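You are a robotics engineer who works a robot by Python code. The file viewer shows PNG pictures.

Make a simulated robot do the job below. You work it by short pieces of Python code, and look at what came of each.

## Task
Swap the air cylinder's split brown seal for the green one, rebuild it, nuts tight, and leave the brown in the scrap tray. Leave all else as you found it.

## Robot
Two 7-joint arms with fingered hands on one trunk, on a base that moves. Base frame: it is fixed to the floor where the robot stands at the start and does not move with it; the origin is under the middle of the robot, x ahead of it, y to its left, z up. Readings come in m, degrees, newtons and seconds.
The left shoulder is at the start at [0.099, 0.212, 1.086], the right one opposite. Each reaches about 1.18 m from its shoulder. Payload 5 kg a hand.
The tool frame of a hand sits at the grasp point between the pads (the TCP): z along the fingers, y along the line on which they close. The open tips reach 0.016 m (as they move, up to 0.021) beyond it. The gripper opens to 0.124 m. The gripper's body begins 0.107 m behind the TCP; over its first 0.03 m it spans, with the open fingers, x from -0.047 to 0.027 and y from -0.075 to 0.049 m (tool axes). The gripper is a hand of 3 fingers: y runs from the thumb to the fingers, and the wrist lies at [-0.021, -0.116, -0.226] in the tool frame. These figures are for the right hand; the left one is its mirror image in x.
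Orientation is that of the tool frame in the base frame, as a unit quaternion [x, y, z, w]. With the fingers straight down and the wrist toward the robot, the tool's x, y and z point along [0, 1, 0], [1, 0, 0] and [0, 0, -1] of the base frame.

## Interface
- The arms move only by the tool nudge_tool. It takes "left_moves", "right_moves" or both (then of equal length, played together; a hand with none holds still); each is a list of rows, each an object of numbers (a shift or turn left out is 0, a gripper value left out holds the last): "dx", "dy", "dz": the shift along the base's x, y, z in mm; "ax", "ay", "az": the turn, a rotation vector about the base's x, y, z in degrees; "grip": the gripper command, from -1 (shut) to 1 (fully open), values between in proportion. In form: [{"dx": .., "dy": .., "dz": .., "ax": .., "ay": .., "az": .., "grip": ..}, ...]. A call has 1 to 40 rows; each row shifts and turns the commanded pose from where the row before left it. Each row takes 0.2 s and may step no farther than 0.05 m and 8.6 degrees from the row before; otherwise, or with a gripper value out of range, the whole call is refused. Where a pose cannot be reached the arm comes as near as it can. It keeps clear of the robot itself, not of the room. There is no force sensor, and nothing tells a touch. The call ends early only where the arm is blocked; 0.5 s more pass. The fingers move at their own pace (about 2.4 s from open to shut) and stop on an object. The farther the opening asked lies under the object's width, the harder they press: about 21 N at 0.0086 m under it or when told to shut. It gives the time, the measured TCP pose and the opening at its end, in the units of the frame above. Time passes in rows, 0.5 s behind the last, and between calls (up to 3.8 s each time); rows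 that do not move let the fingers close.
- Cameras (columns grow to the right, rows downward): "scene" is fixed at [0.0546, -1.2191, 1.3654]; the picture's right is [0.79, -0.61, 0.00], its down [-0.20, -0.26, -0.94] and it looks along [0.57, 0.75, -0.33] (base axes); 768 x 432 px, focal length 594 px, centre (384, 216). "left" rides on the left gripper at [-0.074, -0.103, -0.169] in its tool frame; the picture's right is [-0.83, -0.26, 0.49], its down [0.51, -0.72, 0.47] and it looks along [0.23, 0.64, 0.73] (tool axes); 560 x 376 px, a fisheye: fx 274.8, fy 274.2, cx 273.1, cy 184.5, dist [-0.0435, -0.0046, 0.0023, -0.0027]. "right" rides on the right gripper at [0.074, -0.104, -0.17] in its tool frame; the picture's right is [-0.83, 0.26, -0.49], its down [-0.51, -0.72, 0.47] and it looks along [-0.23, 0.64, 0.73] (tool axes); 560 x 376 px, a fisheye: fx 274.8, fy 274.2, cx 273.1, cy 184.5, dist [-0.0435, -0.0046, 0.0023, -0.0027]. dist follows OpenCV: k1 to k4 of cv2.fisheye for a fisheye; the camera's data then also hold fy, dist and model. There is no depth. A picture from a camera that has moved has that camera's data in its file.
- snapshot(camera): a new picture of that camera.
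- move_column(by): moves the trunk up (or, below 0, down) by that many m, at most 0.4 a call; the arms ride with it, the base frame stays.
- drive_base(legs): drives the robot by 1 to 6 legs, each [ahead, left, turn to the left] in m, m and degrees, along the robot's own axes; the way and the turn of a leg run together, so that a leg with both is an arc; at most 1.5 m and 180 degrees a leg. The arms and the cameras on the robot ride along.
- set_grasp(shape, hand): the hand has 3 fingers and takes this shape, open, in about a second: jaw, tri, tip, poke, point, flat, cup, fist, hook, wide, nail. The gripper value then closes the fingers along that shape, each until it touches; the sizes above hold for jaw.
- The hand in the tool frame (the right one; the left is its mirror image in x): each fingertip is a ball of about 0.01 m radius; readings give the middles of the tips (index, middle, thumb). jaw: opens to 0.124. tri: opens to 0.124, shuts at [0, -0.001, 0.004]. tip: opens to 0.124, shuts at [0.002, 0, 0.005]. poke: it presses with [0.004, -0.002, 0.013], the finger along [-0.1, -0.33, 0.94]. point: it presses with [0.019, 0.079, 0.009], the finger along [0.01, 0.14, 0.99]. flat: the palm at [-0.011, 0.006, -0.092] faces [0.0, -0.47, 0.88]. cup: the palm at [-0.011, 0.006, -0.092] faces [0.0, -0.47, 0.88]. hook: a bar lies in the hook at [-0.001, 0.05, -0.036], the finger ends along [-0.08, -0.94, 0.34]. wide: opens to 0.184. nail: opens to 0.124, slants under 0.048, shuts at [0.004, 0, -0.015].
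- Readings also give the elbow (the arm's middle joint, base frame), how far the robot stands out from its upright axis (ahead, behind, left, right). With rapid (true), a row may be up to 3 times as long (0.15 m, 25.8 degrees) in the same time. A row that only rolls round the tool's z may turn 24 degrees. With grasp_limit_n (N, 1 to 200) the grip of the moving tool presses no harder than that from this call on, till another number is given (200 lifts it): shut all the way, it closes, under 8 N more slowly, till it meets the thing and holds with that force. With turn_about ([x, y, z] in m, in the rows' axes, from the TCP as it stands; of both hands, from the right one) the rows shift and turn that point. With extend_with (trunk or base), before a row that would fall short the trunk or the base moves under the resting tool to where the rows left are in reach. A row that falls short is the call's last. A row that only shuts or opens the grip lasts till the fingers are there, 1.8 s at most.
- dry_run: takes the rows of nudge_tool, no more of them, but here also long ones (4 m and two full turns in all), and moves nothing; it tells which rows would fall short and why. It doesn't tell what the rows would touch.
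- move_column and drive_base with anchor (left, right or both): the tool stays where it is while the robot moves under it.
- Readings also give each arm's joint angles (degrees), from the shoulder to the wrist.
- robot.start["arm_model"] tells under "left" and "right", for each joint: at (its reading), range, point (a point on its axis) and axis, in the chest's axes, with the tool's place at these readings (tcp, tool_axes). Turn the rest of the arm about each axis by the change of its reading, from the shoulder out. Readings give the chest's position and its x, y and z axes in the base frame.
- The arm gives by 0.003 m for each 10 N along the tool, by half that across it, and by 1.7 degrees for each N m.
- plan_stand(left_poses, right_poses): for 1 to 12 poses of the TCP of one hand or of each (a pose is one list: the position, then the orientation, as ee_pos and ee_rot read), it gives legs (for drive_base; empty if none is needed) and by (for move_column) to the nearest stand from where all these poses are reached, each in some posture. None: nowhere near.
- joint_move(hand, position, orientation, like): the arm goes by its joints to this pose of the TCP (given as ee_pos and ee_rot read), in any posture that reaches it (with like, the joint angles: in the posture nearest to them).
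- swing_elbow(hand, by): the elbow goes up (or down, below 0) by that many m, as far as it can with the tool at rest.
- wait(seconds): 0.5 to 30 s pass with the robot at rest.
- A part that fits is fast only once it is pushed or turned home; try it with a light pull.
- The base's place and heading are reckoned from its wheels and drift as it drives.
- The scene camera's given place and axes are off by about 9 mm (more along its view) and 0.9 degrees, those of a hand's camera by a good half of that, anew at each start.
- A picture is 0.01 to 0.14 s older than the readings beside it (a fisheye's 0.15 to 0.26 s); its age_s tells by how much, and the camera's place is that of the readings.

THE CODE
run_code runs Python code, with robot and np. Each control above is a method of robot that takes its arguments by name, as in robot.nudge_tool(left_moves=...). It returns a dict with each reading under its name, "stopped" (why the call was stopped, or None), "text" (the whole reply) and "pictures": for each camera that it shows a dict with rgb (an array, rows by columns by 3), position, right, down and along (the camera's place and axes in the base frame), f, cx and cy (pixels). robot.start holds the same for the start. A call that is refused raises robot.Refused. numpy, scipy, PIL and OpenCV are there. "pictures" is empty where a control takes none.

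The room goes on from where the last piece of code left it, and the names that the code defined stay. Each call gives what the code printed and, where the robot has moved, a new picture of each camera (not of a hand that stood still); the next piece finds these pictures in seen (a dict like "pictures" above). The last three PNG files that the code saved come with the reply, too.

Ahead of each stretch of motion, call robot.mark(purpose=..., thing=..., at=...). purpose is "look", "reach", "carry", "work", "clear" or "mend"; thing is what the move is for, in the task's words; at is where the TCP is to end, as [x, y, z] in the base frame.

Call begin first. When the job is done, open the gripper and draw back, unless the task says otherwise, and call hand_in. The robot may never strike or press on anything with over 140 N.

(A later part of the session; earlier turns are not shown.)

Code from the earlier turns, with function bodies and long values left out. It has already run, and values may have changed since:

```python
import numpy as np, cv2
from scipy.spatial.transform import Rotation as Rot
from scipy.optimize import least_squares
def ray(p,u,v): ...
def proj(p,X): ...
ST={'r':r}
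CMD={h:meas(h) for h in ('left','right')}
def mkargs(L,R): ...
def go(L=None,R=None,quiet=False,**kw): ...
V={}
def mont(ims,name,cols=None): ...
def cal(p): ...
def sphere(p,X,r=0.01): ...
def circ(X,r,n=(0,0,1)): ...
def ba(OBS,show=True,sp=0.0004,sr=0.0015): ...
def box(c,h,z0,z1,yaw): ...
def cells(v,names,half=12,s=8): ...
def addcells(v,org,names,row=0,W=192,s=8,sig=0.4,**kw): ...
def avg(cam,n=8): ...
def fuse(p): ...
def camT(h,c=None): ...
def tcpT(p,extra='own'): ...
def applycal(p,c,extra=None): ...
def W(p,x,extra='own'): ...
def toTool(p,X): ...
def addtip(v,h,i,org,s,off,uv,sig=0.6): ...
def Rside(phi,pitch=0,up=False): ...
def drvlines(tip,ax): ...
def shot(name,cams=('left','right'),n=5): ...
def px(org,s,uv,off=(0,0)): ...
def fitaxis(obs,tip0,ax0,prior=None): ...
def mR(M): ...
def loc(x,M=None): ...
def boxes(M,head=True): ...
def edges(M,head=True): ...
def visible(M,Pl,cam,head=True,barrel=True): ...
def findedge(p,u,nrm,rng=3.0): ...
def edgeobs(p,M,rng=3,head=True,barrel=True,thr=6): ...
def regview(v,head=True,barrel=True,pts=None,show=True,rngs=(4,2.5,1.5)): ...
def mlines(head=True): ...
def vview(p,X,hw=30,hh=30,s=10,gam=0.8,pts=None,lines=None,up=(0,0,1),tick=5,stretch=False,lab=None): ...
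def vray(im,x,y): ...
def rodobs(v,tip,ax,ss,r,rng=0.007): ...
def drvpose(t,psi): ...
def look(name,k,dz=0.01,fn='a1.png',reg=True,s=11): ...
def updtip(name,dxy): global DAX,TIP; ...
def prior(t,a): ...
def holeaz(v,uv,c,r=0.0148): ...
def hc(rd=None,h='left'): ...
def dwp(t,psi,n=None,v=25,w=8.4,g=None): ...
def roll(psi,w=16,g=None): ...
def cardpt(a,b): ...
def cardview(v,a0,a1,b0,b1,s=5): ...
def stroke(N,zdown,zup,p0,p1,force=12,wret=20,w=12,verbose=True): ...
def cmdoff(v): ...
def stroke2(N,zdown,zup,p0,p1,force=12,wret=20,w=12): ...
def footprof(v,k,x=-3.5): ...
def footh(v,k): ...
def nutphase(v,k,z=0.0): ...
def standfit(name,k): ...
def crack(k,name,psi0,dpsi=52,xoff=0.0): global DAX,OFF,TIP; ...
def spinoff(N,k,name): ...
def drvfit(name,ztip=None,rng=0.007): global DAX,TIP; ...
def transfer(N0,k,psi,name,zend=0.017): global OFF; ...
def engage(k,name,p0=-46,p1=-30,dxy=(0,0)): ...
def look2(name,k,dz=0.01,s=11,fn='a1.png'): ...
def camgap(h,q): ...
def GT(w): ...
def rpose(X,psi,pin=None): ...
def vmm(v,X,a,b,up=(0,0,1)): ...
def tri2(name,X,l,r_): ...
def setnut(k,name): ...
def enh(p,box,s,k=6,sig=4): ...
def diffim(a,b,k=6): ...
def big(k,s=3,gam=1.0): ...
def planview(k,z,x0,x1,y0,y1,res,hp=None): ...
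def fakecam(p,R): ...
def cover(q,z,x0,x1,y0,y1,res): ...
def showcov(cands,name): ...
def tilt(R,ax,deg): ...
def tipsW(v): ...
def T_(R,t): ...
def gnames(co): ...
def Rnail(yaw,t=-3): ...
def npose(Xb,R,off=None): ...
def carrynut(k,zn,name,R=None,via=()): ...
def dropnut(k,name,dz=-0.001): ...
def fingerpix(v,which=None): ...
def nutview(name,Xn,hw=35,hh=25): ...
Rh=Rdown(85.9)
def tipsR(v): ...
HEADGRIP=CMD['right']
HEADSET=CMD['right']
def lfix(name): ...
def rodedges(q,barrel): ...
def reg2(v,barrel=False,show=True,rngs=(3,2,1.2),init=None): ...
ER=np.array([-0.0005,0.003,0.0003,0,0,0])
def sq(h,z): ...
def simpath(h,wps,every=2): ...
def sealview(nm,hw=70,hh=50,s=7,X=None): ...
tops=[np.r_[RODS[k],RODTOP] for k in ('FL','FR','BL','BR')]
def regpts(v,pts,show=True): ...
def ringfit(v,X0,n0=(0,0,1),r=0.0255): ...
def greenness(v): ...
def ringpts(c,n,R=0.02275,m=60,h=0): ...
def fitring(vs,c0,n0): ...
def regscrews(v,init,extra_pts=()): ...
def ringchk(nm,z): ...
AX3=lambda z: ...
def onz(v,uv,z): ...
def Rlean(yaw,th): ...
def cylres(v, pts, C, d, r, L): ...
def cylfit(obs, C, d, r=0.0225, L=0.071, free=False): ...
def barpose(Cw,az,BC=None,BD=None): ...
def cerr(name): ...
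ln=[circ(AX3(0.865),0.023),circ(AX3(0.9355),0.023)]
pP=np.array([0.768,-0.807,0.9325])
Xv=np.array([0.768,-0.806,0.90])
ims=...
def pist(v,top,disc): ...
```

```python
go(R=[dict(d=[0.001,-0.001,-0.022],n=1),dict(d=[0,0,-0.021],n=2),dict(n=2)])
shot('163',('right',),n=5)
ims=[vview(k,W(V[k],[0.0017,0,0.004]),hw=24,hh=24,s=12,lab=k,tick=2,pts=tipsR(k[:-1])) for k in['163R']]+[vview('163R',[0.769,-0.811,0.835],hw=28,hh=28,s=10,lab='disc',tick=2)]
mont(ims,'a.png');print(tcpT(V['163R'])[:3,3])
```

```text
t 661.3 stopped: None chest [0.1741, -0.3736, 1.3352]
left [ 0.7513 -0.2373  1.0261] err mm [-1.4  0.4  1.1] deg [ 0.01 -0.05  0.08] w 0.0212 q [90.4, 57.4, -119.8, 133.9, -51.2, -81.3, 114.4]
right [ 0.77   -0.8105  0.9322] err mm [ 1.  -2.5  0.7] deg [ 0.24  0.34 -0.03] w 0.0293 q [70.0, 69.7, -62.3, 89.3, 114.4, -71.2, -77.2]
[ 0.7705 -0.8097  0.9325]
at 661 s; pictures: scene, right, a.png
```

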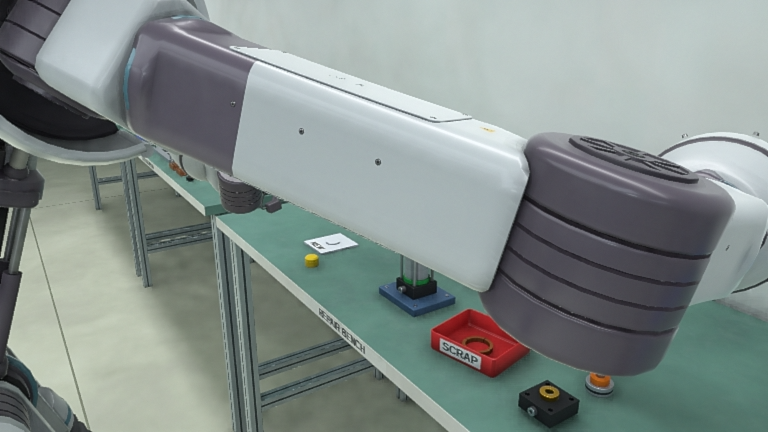

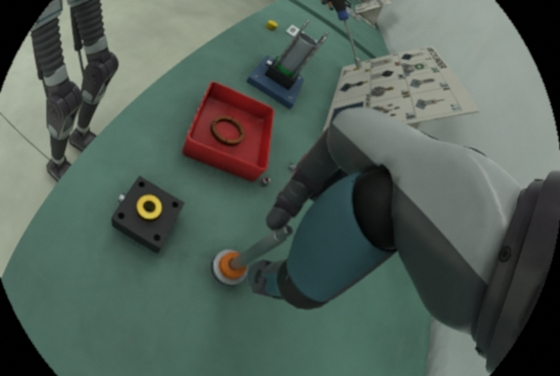

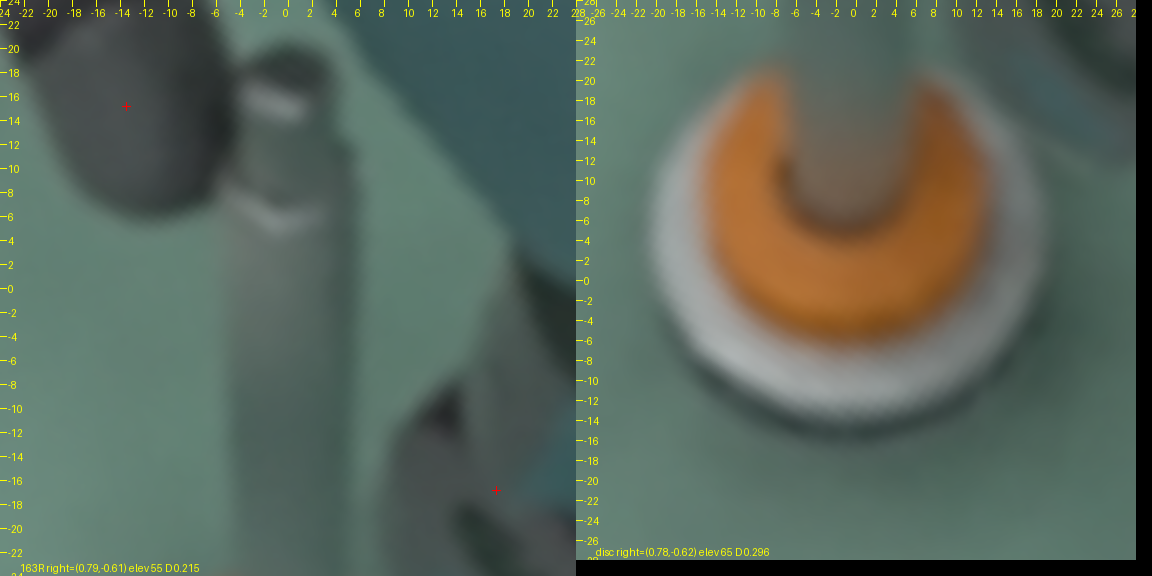

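```python
Xa=W(V['163R'],[0.0017,0,0.004])
Pp=pist('163R',(Xa,0.1,17.6),([0.769,-0.811,0.835],-0.8,4.6))
for z0 in(0.815,0.818,0.821,0.824):
    q,uv=vmm('163R',Xa,0.1,17.6);o,d=ray(q,*uv);a=o+d*(z0+0.13-o[2])/d[2]
    q,uv=vmm('163R',[0.769,-0.811,0.835],-0.8,4.6);o,d=ray(q,*uv);b=o+d*(z0+0.016-o[2])/d[2]
    print(z0,np.round(toTool(V['163R'],a),4),np.round(toTool(V['163R'],b),4))
ims=[]
for k in['100R','102R','103R','104R','163R']:
    ims.append(vview(k,W(V[k],[0.0017,0,0.098]),hw=28,hh=28,s=7,lab=k,tick=4))
    print(k,np.round(tcpT(V[k])[:3,3],4),np.round(tcpT(V[k])[:3,2],4))
mont(ims,'a.png')
```

```text
[ 0.7701 -0.8082  0.8236] [ 0.04  0.07 -0.06 -0.1 ]
0.815 [-0.0033  0.0076 -0.0125] [-0.0025  0.0045  0.1015]
0.818 [-0.0019  0.0055 -0.0155] [-0.0017  0.0033  0.0985]
0.821 [-0.0005  0.0034 -0.0185] [-0.0008  0.0021  0.0955]
0.824 [ 0.0009  0.0013 -0.0215] [-0.      0.0009  0.0925]
100R [ 0.7517 -0.4124  0.985 ] [-0.0056 -0.     -1.    ]
102R [ 0.7518 -0.4137  1.1046] [-0.0065  0.0002 -1.    ]
103R [ 0.776  -0.8012  0.932 ] [-0.0064  0.0003 -1.    ]
104R [ 0.7761 -0.8014  0.9333] [-0.0063 -0.0006 -1.    ]
163R [ 0.7705 -0.8097  0.9325] [-0.0063  0.0041 -1.    ]
at 661 s; pictures: a.png
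```

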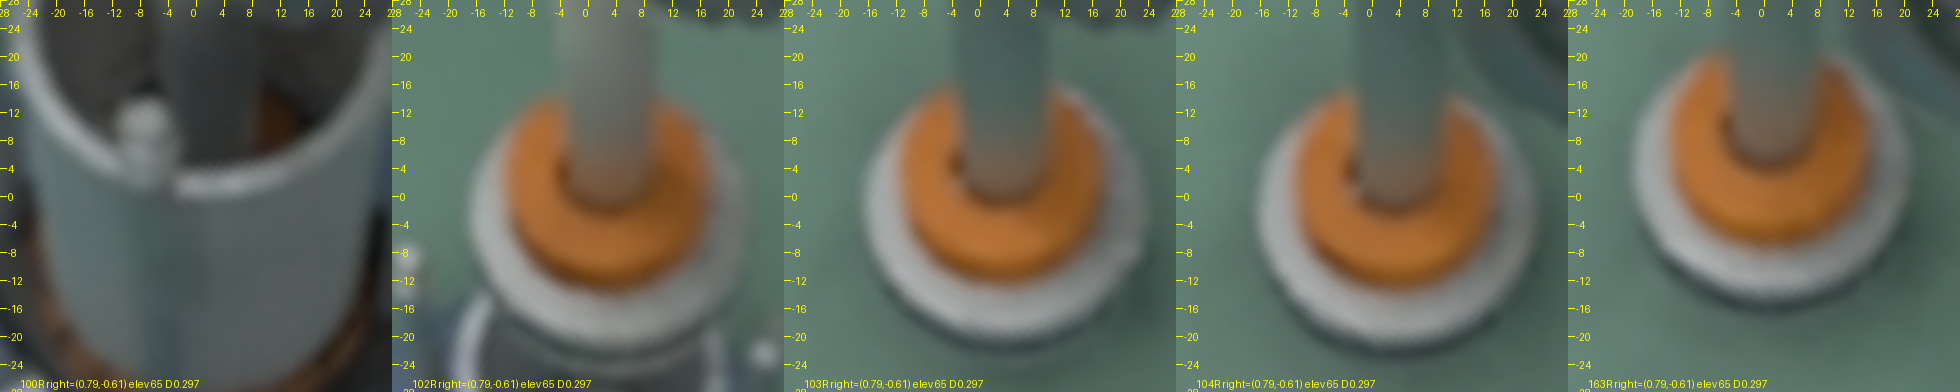

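```python
go(R=[dict(d=[0.002,0.0027,0],n=1,g=GT(0.02)),dict(n=2)])
shot('164',('right',),n=5)
k='164R'
mont([vview(k,W(V[k],[0.0017,0,0.004]),hw=24,hh=24,s=12,lab=k,tick=2,pts=tipsR('164')),vview(k,W(V[k],[0.0017,0,0.098]),hw=28,hh=28,s=10,lab=k,tick=2)],'a.png')
```

```text
t 662.4 stopped: None chest [0.174, -0.3735, 1.3351]
left [ 0.7512 -0.2373  1.0259] err mm [-1.5  0.4  0.9] deg [ 0.01 -0.05  0.08] w 0.0212 q [90.4, 57.4, -119.8, 133.9, -51.2, -81.3, 114.4]
right [ 0.7719 -0.8078  0.9317] err mm [ 0.9 -2.5  0.2] deg [ 0.24  0.34 -0.03] w 0.0213 q [70.1, 69.4, -62.3, 89.2, 114.2, -71.2, -77.0]
at 663 s; pictures: scene, right, a.png
```

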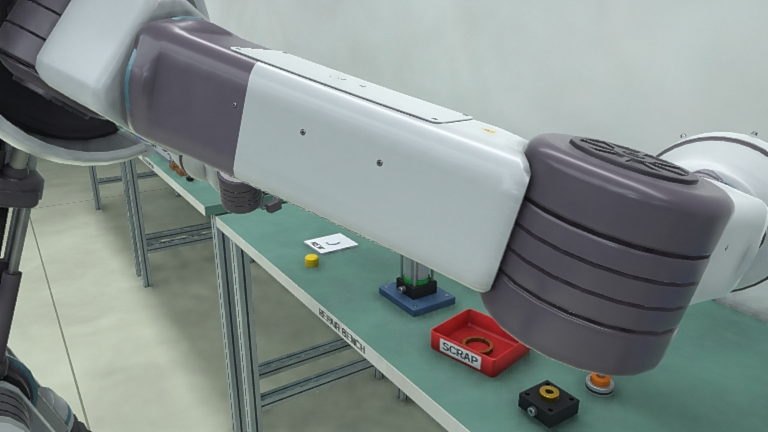

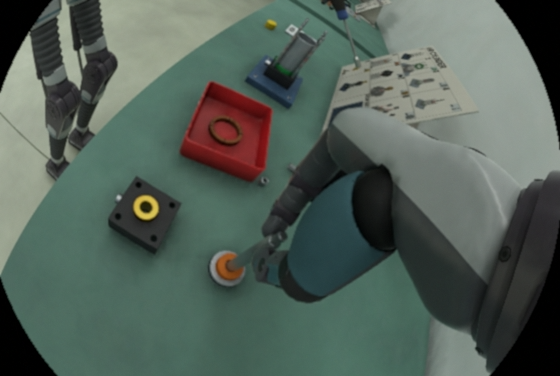

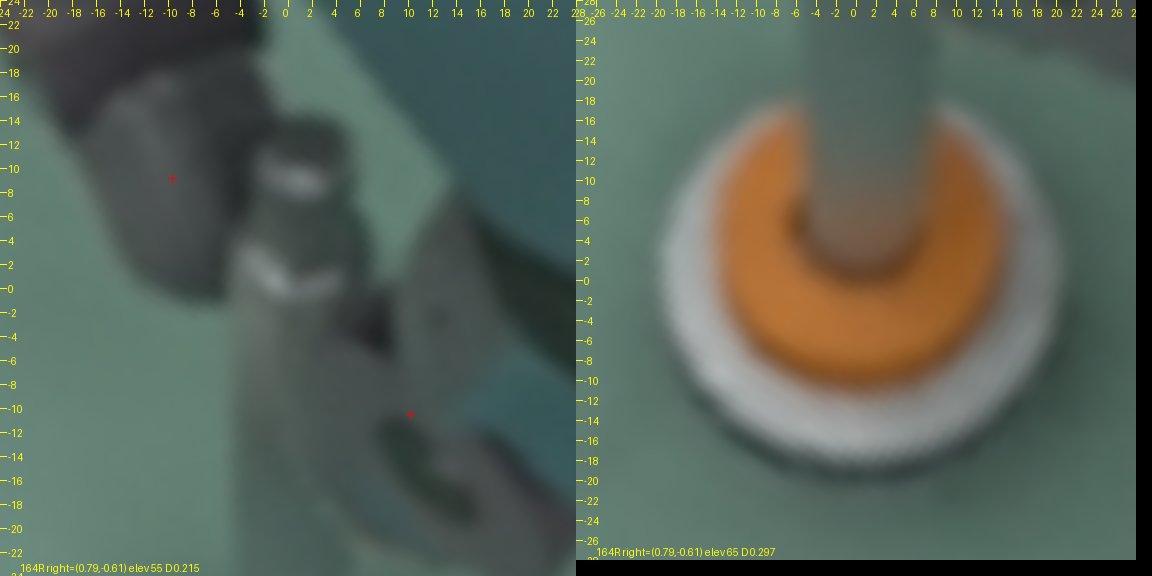

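```python
print(ST['r']['right_fingertips'])
shot('165',('right',),n=5)
k='165R'
mont([vview(k,W(V[k],[0.0017,0,0.004]),hw=24,hh=24,s=12,lab=k,tick=2,pts=tipsR('165')),vview(k,W(V[k],[0.0017,0,0.098]),hw=28,hh=28,s=10,lab=k,tick=2),vview('103R',W(V['103R'],[0.0017,0,0.004]),hw=24,hh=24,s=12,lab='103',tick=2,pts=tipsR('103'))],'a.png')
```

```text
[[0.0035, 0.0152, 0.0042], [-0.0132, -0.0046, -0.0609], [0.001, -0.0166, 0.0025]]
at 663 s; pictures: a.png
```

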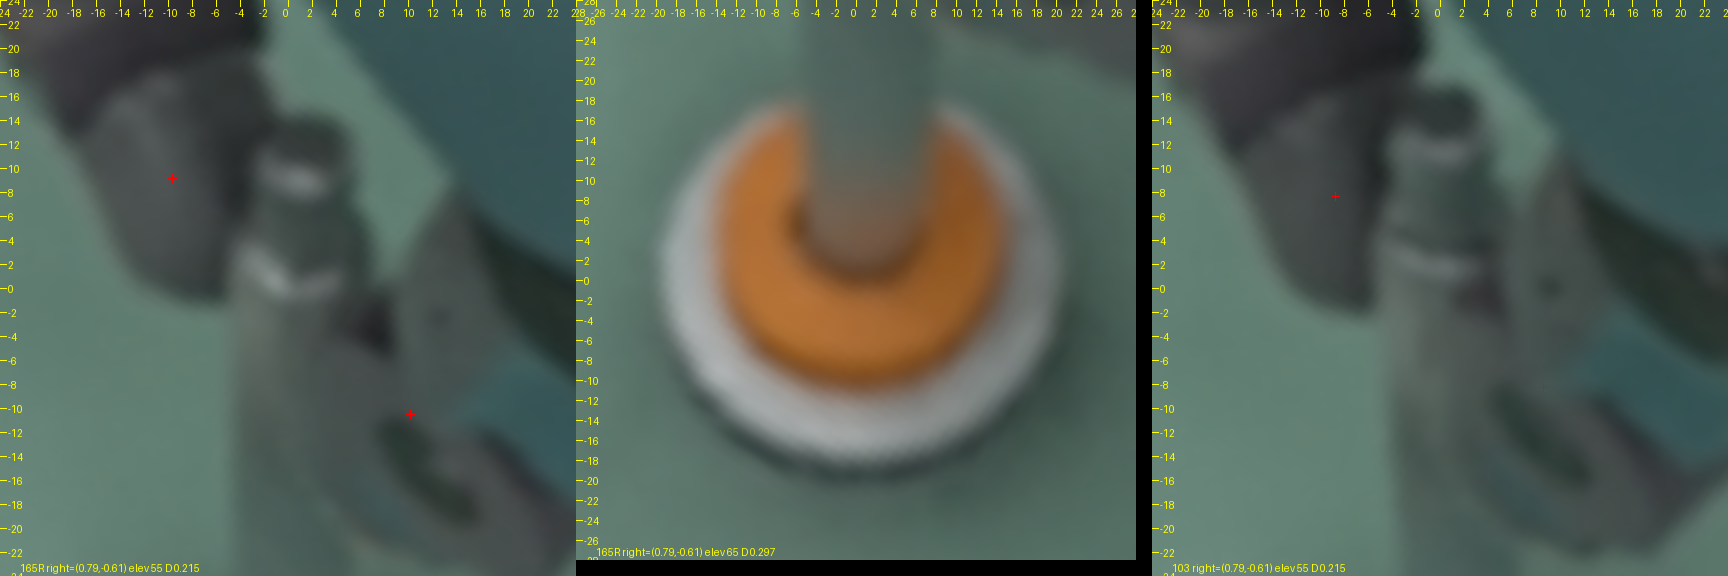

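```python
go(R=[dict(d=[0,0.001,0],n=1,g=-1),dict(n=3)],grasp_limit_n=14)
print(ST['r']['right_fingertips'])
robot.mark(purpose='carry',thing='piston with rod and bumper',at=[0.751,-0.4125,0.985])
go(R=[dict(d=[0,0,0.008],n=1),dict(d=[0,0,0.022],n=1),dict(n=1)])
print(ST['r']['right_fingertips'])
shot('166',('right',),n=3)
k='166R'
mont([vview(k,W(V[k],[0.0017,0,0.004]),hw=24,hh=24,s=12,lab=k,tick=2,pts=tipsR('166')),vview(k,W(V[k],[0.0017,0,0.098]),hw=28,hh=28,s=10,lab=k,tick=2)],'a.png')
```

```text
t 663.9 stopped: None chest [0.174, -0.3736, 1.3351]
left [ 0.7512 -0.2374  1.026 ] err mm [-1.5  0.3  1. ] deg [ 0.01 -0.05  0.08] w 0.0212 q [90.4, 57.4, -119.8, 133.9, -51.2, -81.3, 114.4]
right [ 0.774  -0.8078  0.931 ] err mm [ 3.  -3.5 -0.5] deg [ 0.13  0.34 -0.03] w 0.0069 q [70.1, 69.3, -62.3, 89.2, 114.1, -71.2, -76.9]
[[0.0043, 0.0117, 0.0056], [-0.0131, -0.0048, -0.0641], [-0.0006, -0.0138, 0.003]]
t 665.0 stopped: None chest [0.1736, -0.3741, 1.3353]
left [ 0.7526 -0.2386  1.0248] err mm [-0.1 -0.9 -0.2] deg [ 0.01 -0.05  0.08] w 0.0215 q [90.3, 57.3, -119.9, 133.8, -51.2, -81.3, 114.5]
right [ 0.7741 -0.8072  0.9614] err mm [ 3.1 -2.9 -0.1] deg [ 0.13  0.34 -0.03] w 0.0068 q [72.5, 70.2, -62.3, 90.3, 114.8, -73.0, -75.2]
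[[0.0043, 0.0117, 0.0056], [-0.0132, -0.0038, -0.0708], [-0.0006, -0.0138, 0.003]]
at 665 s; pictures: scene, right, a.png
```

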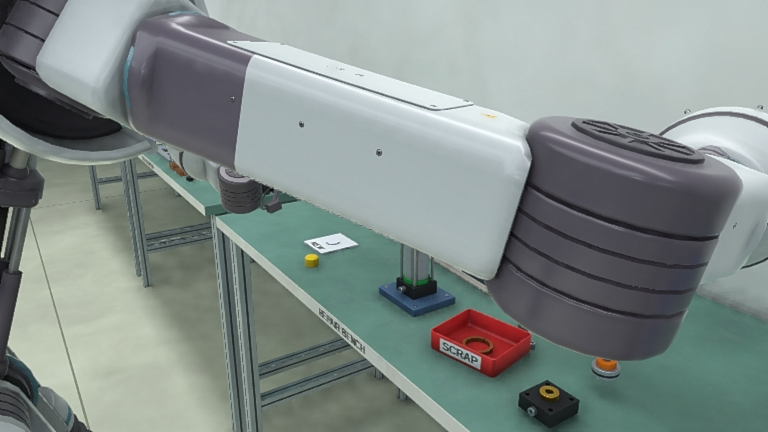

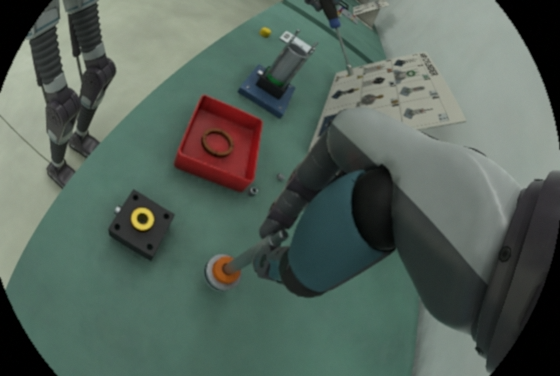

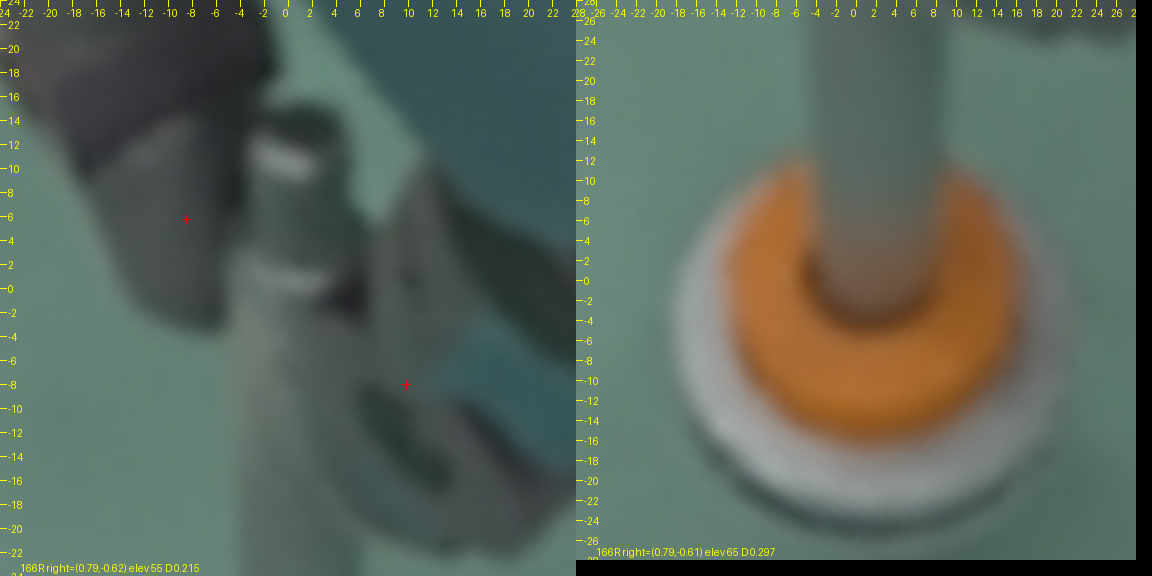

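```python
Rh2=Rot.from_euler('x',1.8,degrees=True)*Rh
pT=np.array([0.749,-0.4115,1.058])
go(R=[dict(d=[0,0.01,0.05],n=2),dict(p=[0.765,-0.70,1.085],R=Rh2,v=38),dict(p=[0.75,-0.46,1.105],v=40),dict(p=pT+[0,0,0.04],v=22),dict(p=pT,v=20),dict(n=2)])
print(ST['r']['right_fingertips'])
shot('167',('right','left'),n=3)
reg2('167R',True,init=ER,rngs=(4,2.5,1.3));reg2('167L',True)
Xv=AX3(0.96)
ln=[circ(AX3(0.9365),0.0195),circ(AX3(0.947),0.01925),circ(AX3(0.963),0.01925)]
mont([vview(k,Xv,hw=40,hh=45,s=11,lab=k,lines=ln,pts=tops) for k in ['167R','167L']],'a.png')
mont([vview(k,AX3(1.02),hw=30,hh=70,s=7,lab=k,lines=[np.array([AX3(0.95),AX3(1.09)])]) for k in ['167R','167L']],'b.png')
```

```text
t 669.3 stopped: None chest [0.1734, -0.3736, 1.335]
left [ 0.7514 -0.2396  1.0241] err mm [-1.3 -1.9 -0.9] deg [-0.02 -0.01 -0.04] w 0.0215 q [90.3, 57.4, -119.8, 133.8, -51.2, -81.3, 114.5]
right [ 0.7531 -0.4105  1.0596] err mm [4.1 1.  1.6] deg [ 0.05  0.28 -0.02] w 0.0067 q [85.1, 45.4, -68.2, 111.5, 94.3, -65.4, -26.0]
[[0.0043, 0.0117, 0.0056], [-0.0129, -0.0029, -0.0715], [0.0007, -0.014, 0.0018]]
167R n 69 rods 32 med 0.23 E [-1.   1.7  0.9] [0.07 0.03 0.  ]
167L n 90 rods 46 med 0.14 E [0.9 0.8 0.6] [ 0.02 -0.05 -0.01]
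at 669 s; pictures: scene, right, a.png, b.png
```

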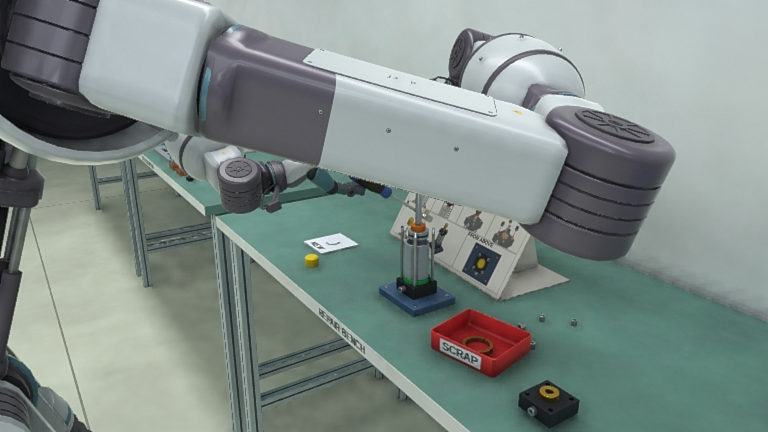

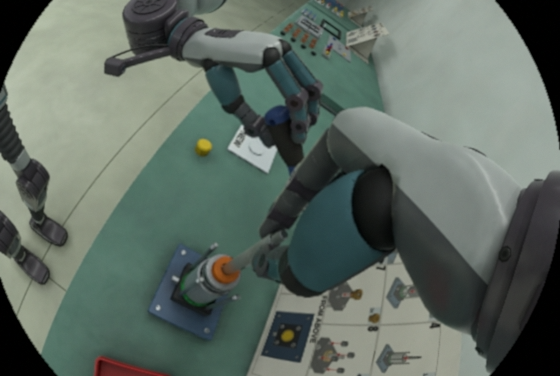

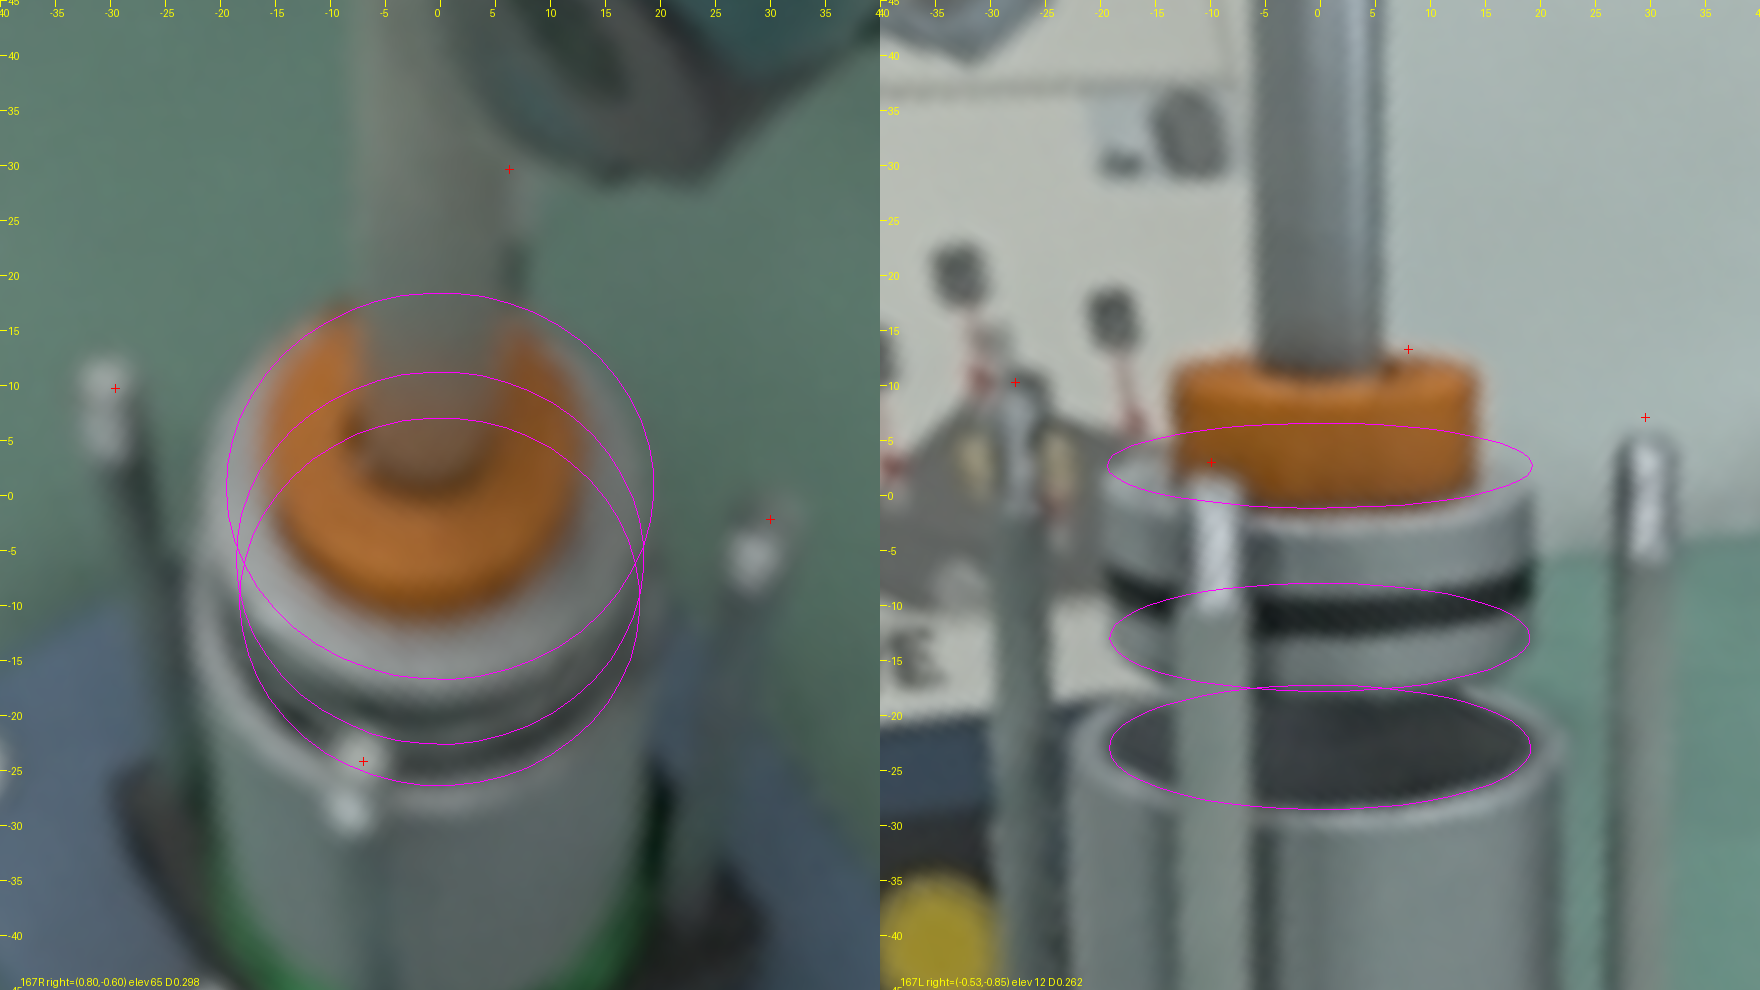

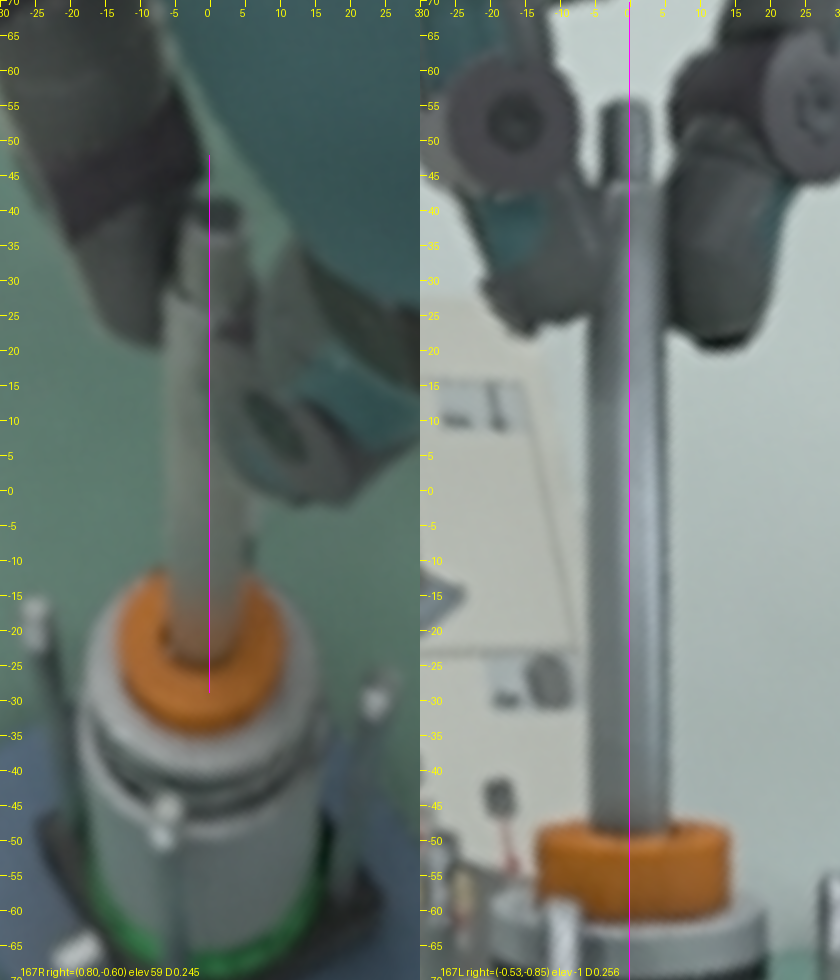

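```python
go(R=[dict(d=[0.0002,0,-0.006],n=1),dict(d=[0,0,-0.012],n=4),dict(n=1)])
shot('168',('right','left'),n=3)
reg2('168L',True);V['168R']['extra']=V['167R']['extra'].copy()
mont([vview(k,AX3(0.95),hw=40,hh=45,s=9,lab=k,lines=ln[:1]) for k in ['168R','168L']],'a.png')
```

```text
t 670.6 stopped: None chest [0.1735, -0.374, 1.3349]
left [ 0.7514 -0.24    1.024 ] err mm [-1.3 -2.3 -1. ] deg [ 0.01 -0.05  0.08] w 0.0215 q [90.3, 57.4, -119.8, 133.8, -51.2, -81.3, 114.4]
right [ 0.7517 -0.4129  1.0397] err mm [ 2.5 -1.4 -0.3] deg [ 0.16  0.27 -0.02] w 0.0067 q [83.6, 45.6, -68.7, 111.3, 93.2, -64.3, -26.9]
168L n 89 rods 44 med 0.17 E [ 0.6  1.2 -0.1] [ 0.   -0.03 -0.04]
at 671 s; pictures: scene, right, a.png
```

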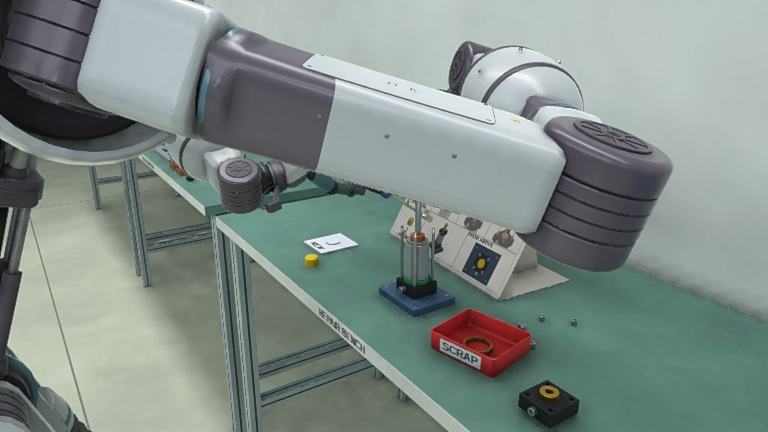

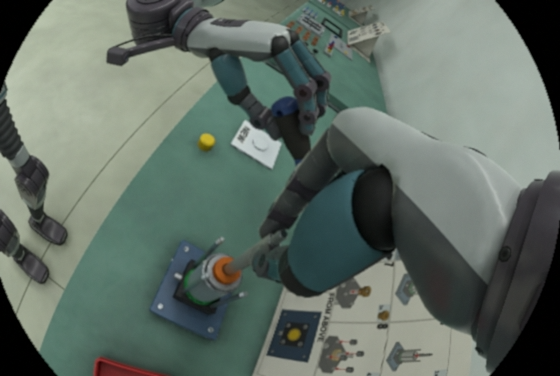

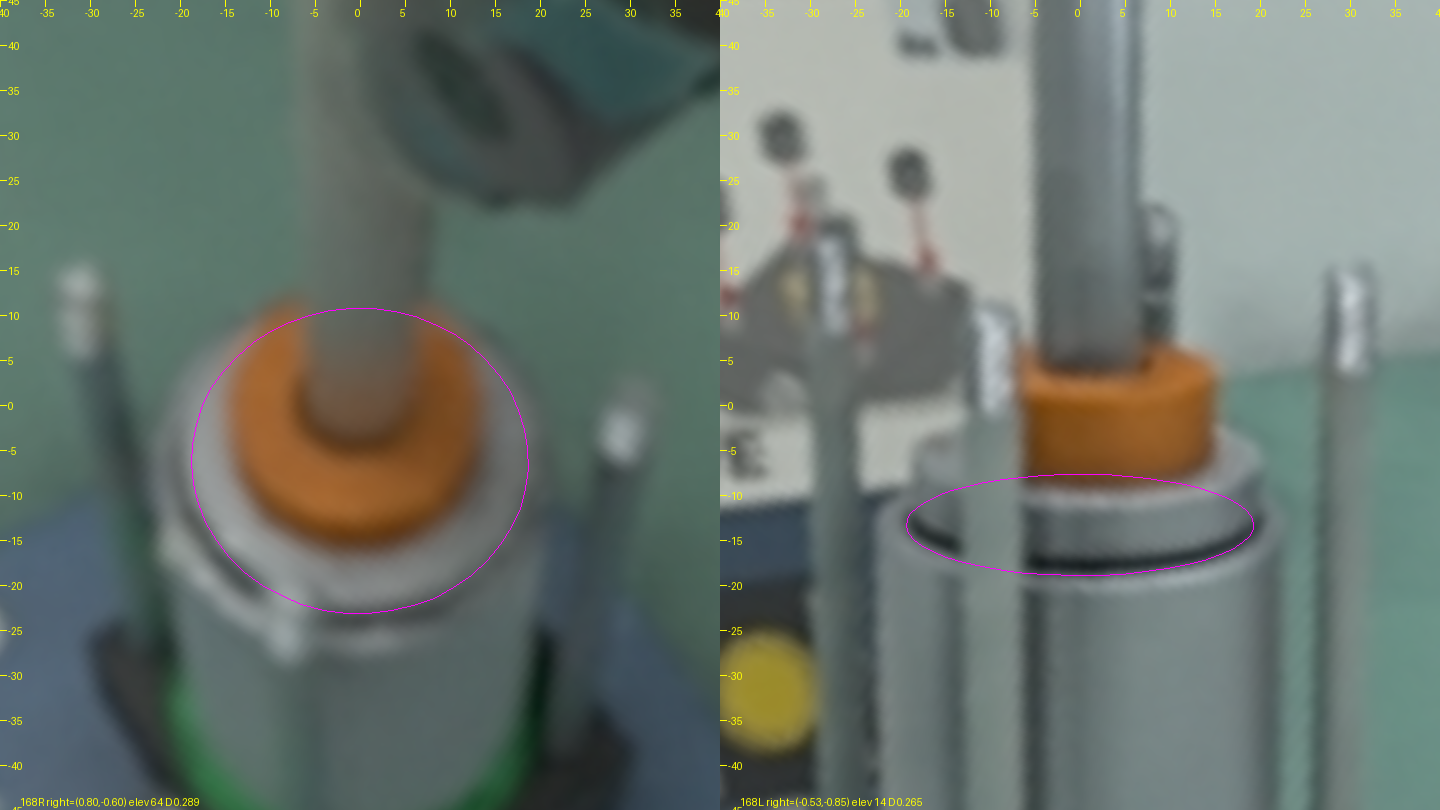

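```python
robot.mark(purpose='work',thing='piston, slide to the bottom',at=[0.7492,-0.411,0.983])
go(R=[dict(d=[0,0.0007,-0.012],n=1),dict(d=[0,0,-0.039],n=3),dict(d=[0,0,-0.006],n=2),dict(n=2)])
shot('169',('right','left'),n=3)
reg2('169L',True);reg2('99L',True)
mont([vview(k,AX3(0.97),hw=40,hh=50,s=9,lab=k,lines=ln[:1],pts=[AX3(1.003)]) for k in ['99L','169L']],'a.png')
```

```text
t 672.2 stopped: None chest [0.172, -0.3721, 1.3355]
left [ 0.7511 -0.24    1.0242] err mm [-1.6 -2.3 -0.8] deg [ 0.01 -0.05  0.08] w 0.0215 q [90.3, 57.4, -119.9, 133.8, -51.2, -81.3, 114.5]
right [ 0.7515 -0.4121  0.9857] err mm [ 2.3 -1.3  2.7] deg [ 0.16  0.27 -0.02] w 0.0068 q [80.0, 45.3, -70.8, 109.8, 90.5, -60.9, -29.4]
169L n 92 rods 46 med 0.17 E [0.5 1.2 0.2] [ 0.   -0.04 -0.04]
99L n 95 rods 48 med 0.15 E [-0.7 -0.  -0.4] [ 0.05 -0.04 -0.06]
at 672 s; pictures: scene, right, a.png
```

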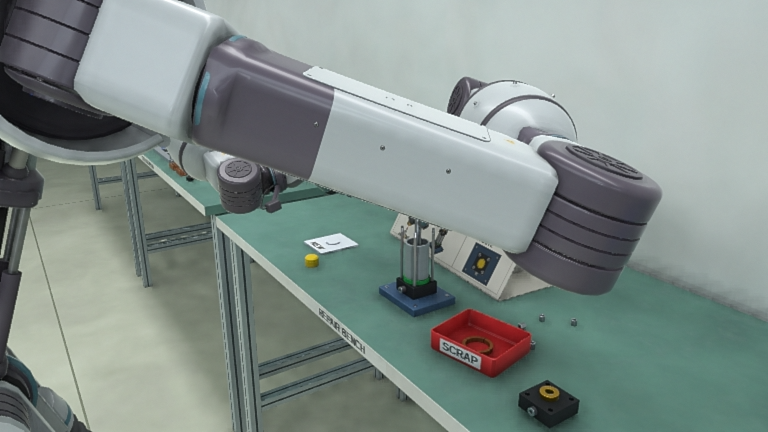

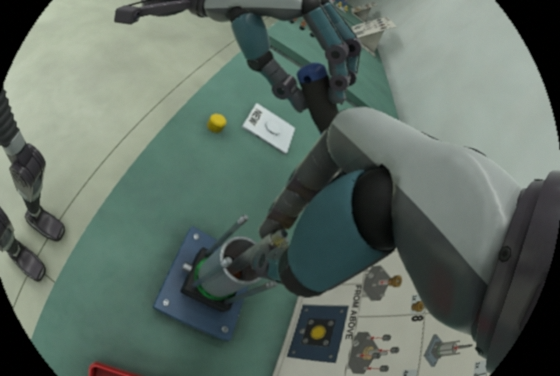

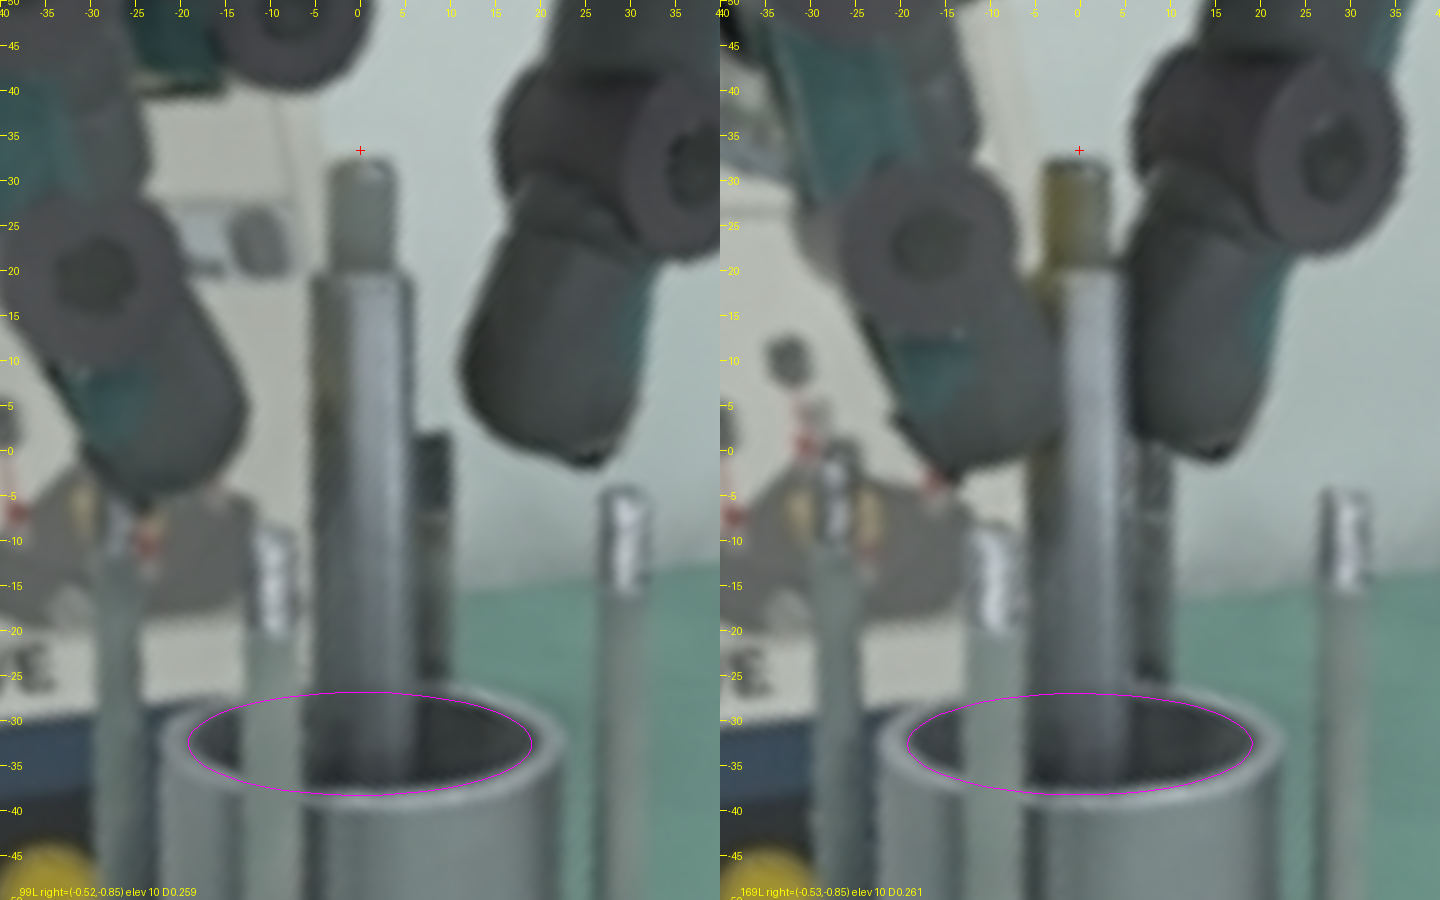

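```python
mont([planview(k,0.847,0.615,0.715,-0.845,-0.745,0.00017) for k in ['163R','147R','98R']],'a.png')
print(HEADSET,HEADGRIP)
for k in['92R','93R','95R','96R','97R','98R']: print(k,np.round(tcpT(V[k])[:3,3],4),V[k].get('extra'))
```

```text
(array([ 0.665 , -0.79  ,  0.8405]), Rotation.from_matrix(array([[-0.9974,  0.0715, -0.    ],
                            [ 0.0715,  0.9974, -0.    ],
                            [ 0.    , -0.    , -1.    ]]))) (array([ 0.7466, -0.4123,  0.9545]), Rotation.from_matrix(array([[-0.9974,  0.0715, -0.    ],
                            [ 0.0715,  0.9974, -0.    ],
                            [ 0.    , -0.    , -1.    ]])))
92R [ 0.748  -0.411   0.9534] [-0.0014  0.0034  0.0011 -0.0006  0.0017 -0.    ]
93R [ 0.7481 -0.4108  0.9528] [-0.0017  0.0033  0.0002 -0.0004  0.0011  0.0003]
95R [ 0.7466 -0.4118  1.032 ] None
96R [ 0.6671 -0.7917  0.8404] None
97R [ 0.6674 -0.7917  0.8404] None
98R [ 0.6653 -0.7895  0.9006] None
at 672 s; pictures: a.png
```

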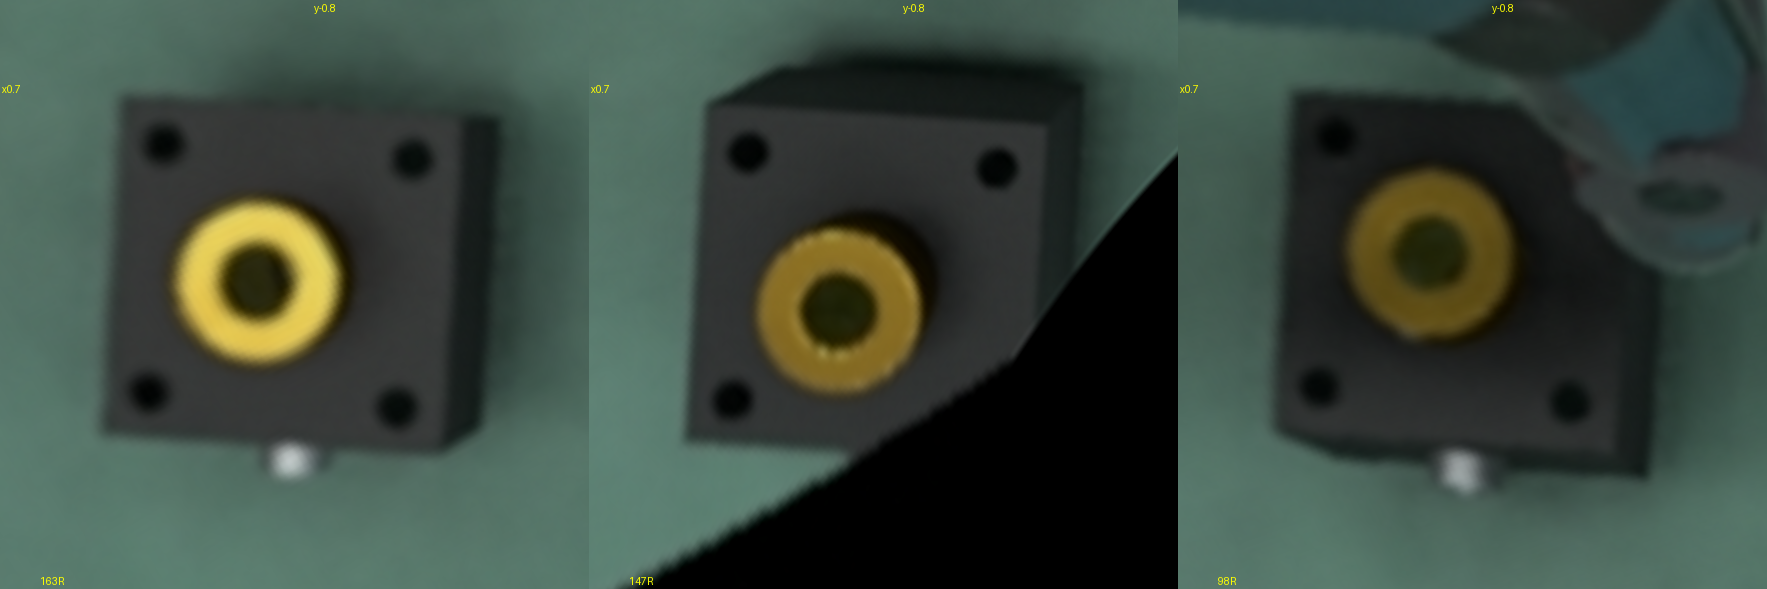

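```python
robot.mark(purpose='clear',thing='piston rod',at=[0.745,-0.46,1.04])
go(R=[dict(d=[0,0,0.002],n=1),dict(n=1,g=GT(0.03)),dict(d=[0,0,0.045],n=2),dict(p=[0.72,-0.56,1.02],R=Rh,v=45,g=0.6)],quiet=True)
robot.mark(purpose='reach',thing='cylinder head',at=HEADSET[0].tolist())
ST['r']=robot.set_grasp(shape='jaw',hand='right')
go(R=[dict(p=HEADSET[0]+[0,0.01,0.075],v=45,g=GT(0.08)),dict(p=HEADSET[0]+[0,0,0.03],n=2),dict(p=HEADSET[0],n=2),dict(n=2)])
shot('170',('right','left'),n=4)
mont([vview(k,W(V[k],[0,0,0.0]),hw=60,hh=55,s=7,lab=k,pts=tipsR(k[:-1])) for k in['97R','170R']],'a.png')
reg2('170L',True)
vview('170L',AX3(0.95),hw=40,hh=70,s=7,lines=[np.array([AX3(0.94),AX3(1.01)])]).save('b.png')
```

```text
t 679.2 stopped: None chest [0.1738, -0.3721, 1.336]
left [ 0.7512 -0.24    1.0242] err mm [-1.5 -2.3 -0.8] deg [ 0.01 -0.05  0.08] w 0.0232 q [90.3, 57.3, -119.9, 133.8, -51.2, -81.3, 114.5]
right [ 0.6665 -0.7928  0.8413] err mm [ 1.5 -2.8  0.8] deg [ 0.12  0.23 -0.14] w 0.0799 q [61.3, 77.3, -69.3, 100.7, 115.6, -55.9, -80.9]
170L n 95 rods 49 med 0.14 E [ 0.9  1.3 -0.4] [ 0.01 -0.04 -0.03]
at 679 s; pictures: scene, right, a.png, b.png
```

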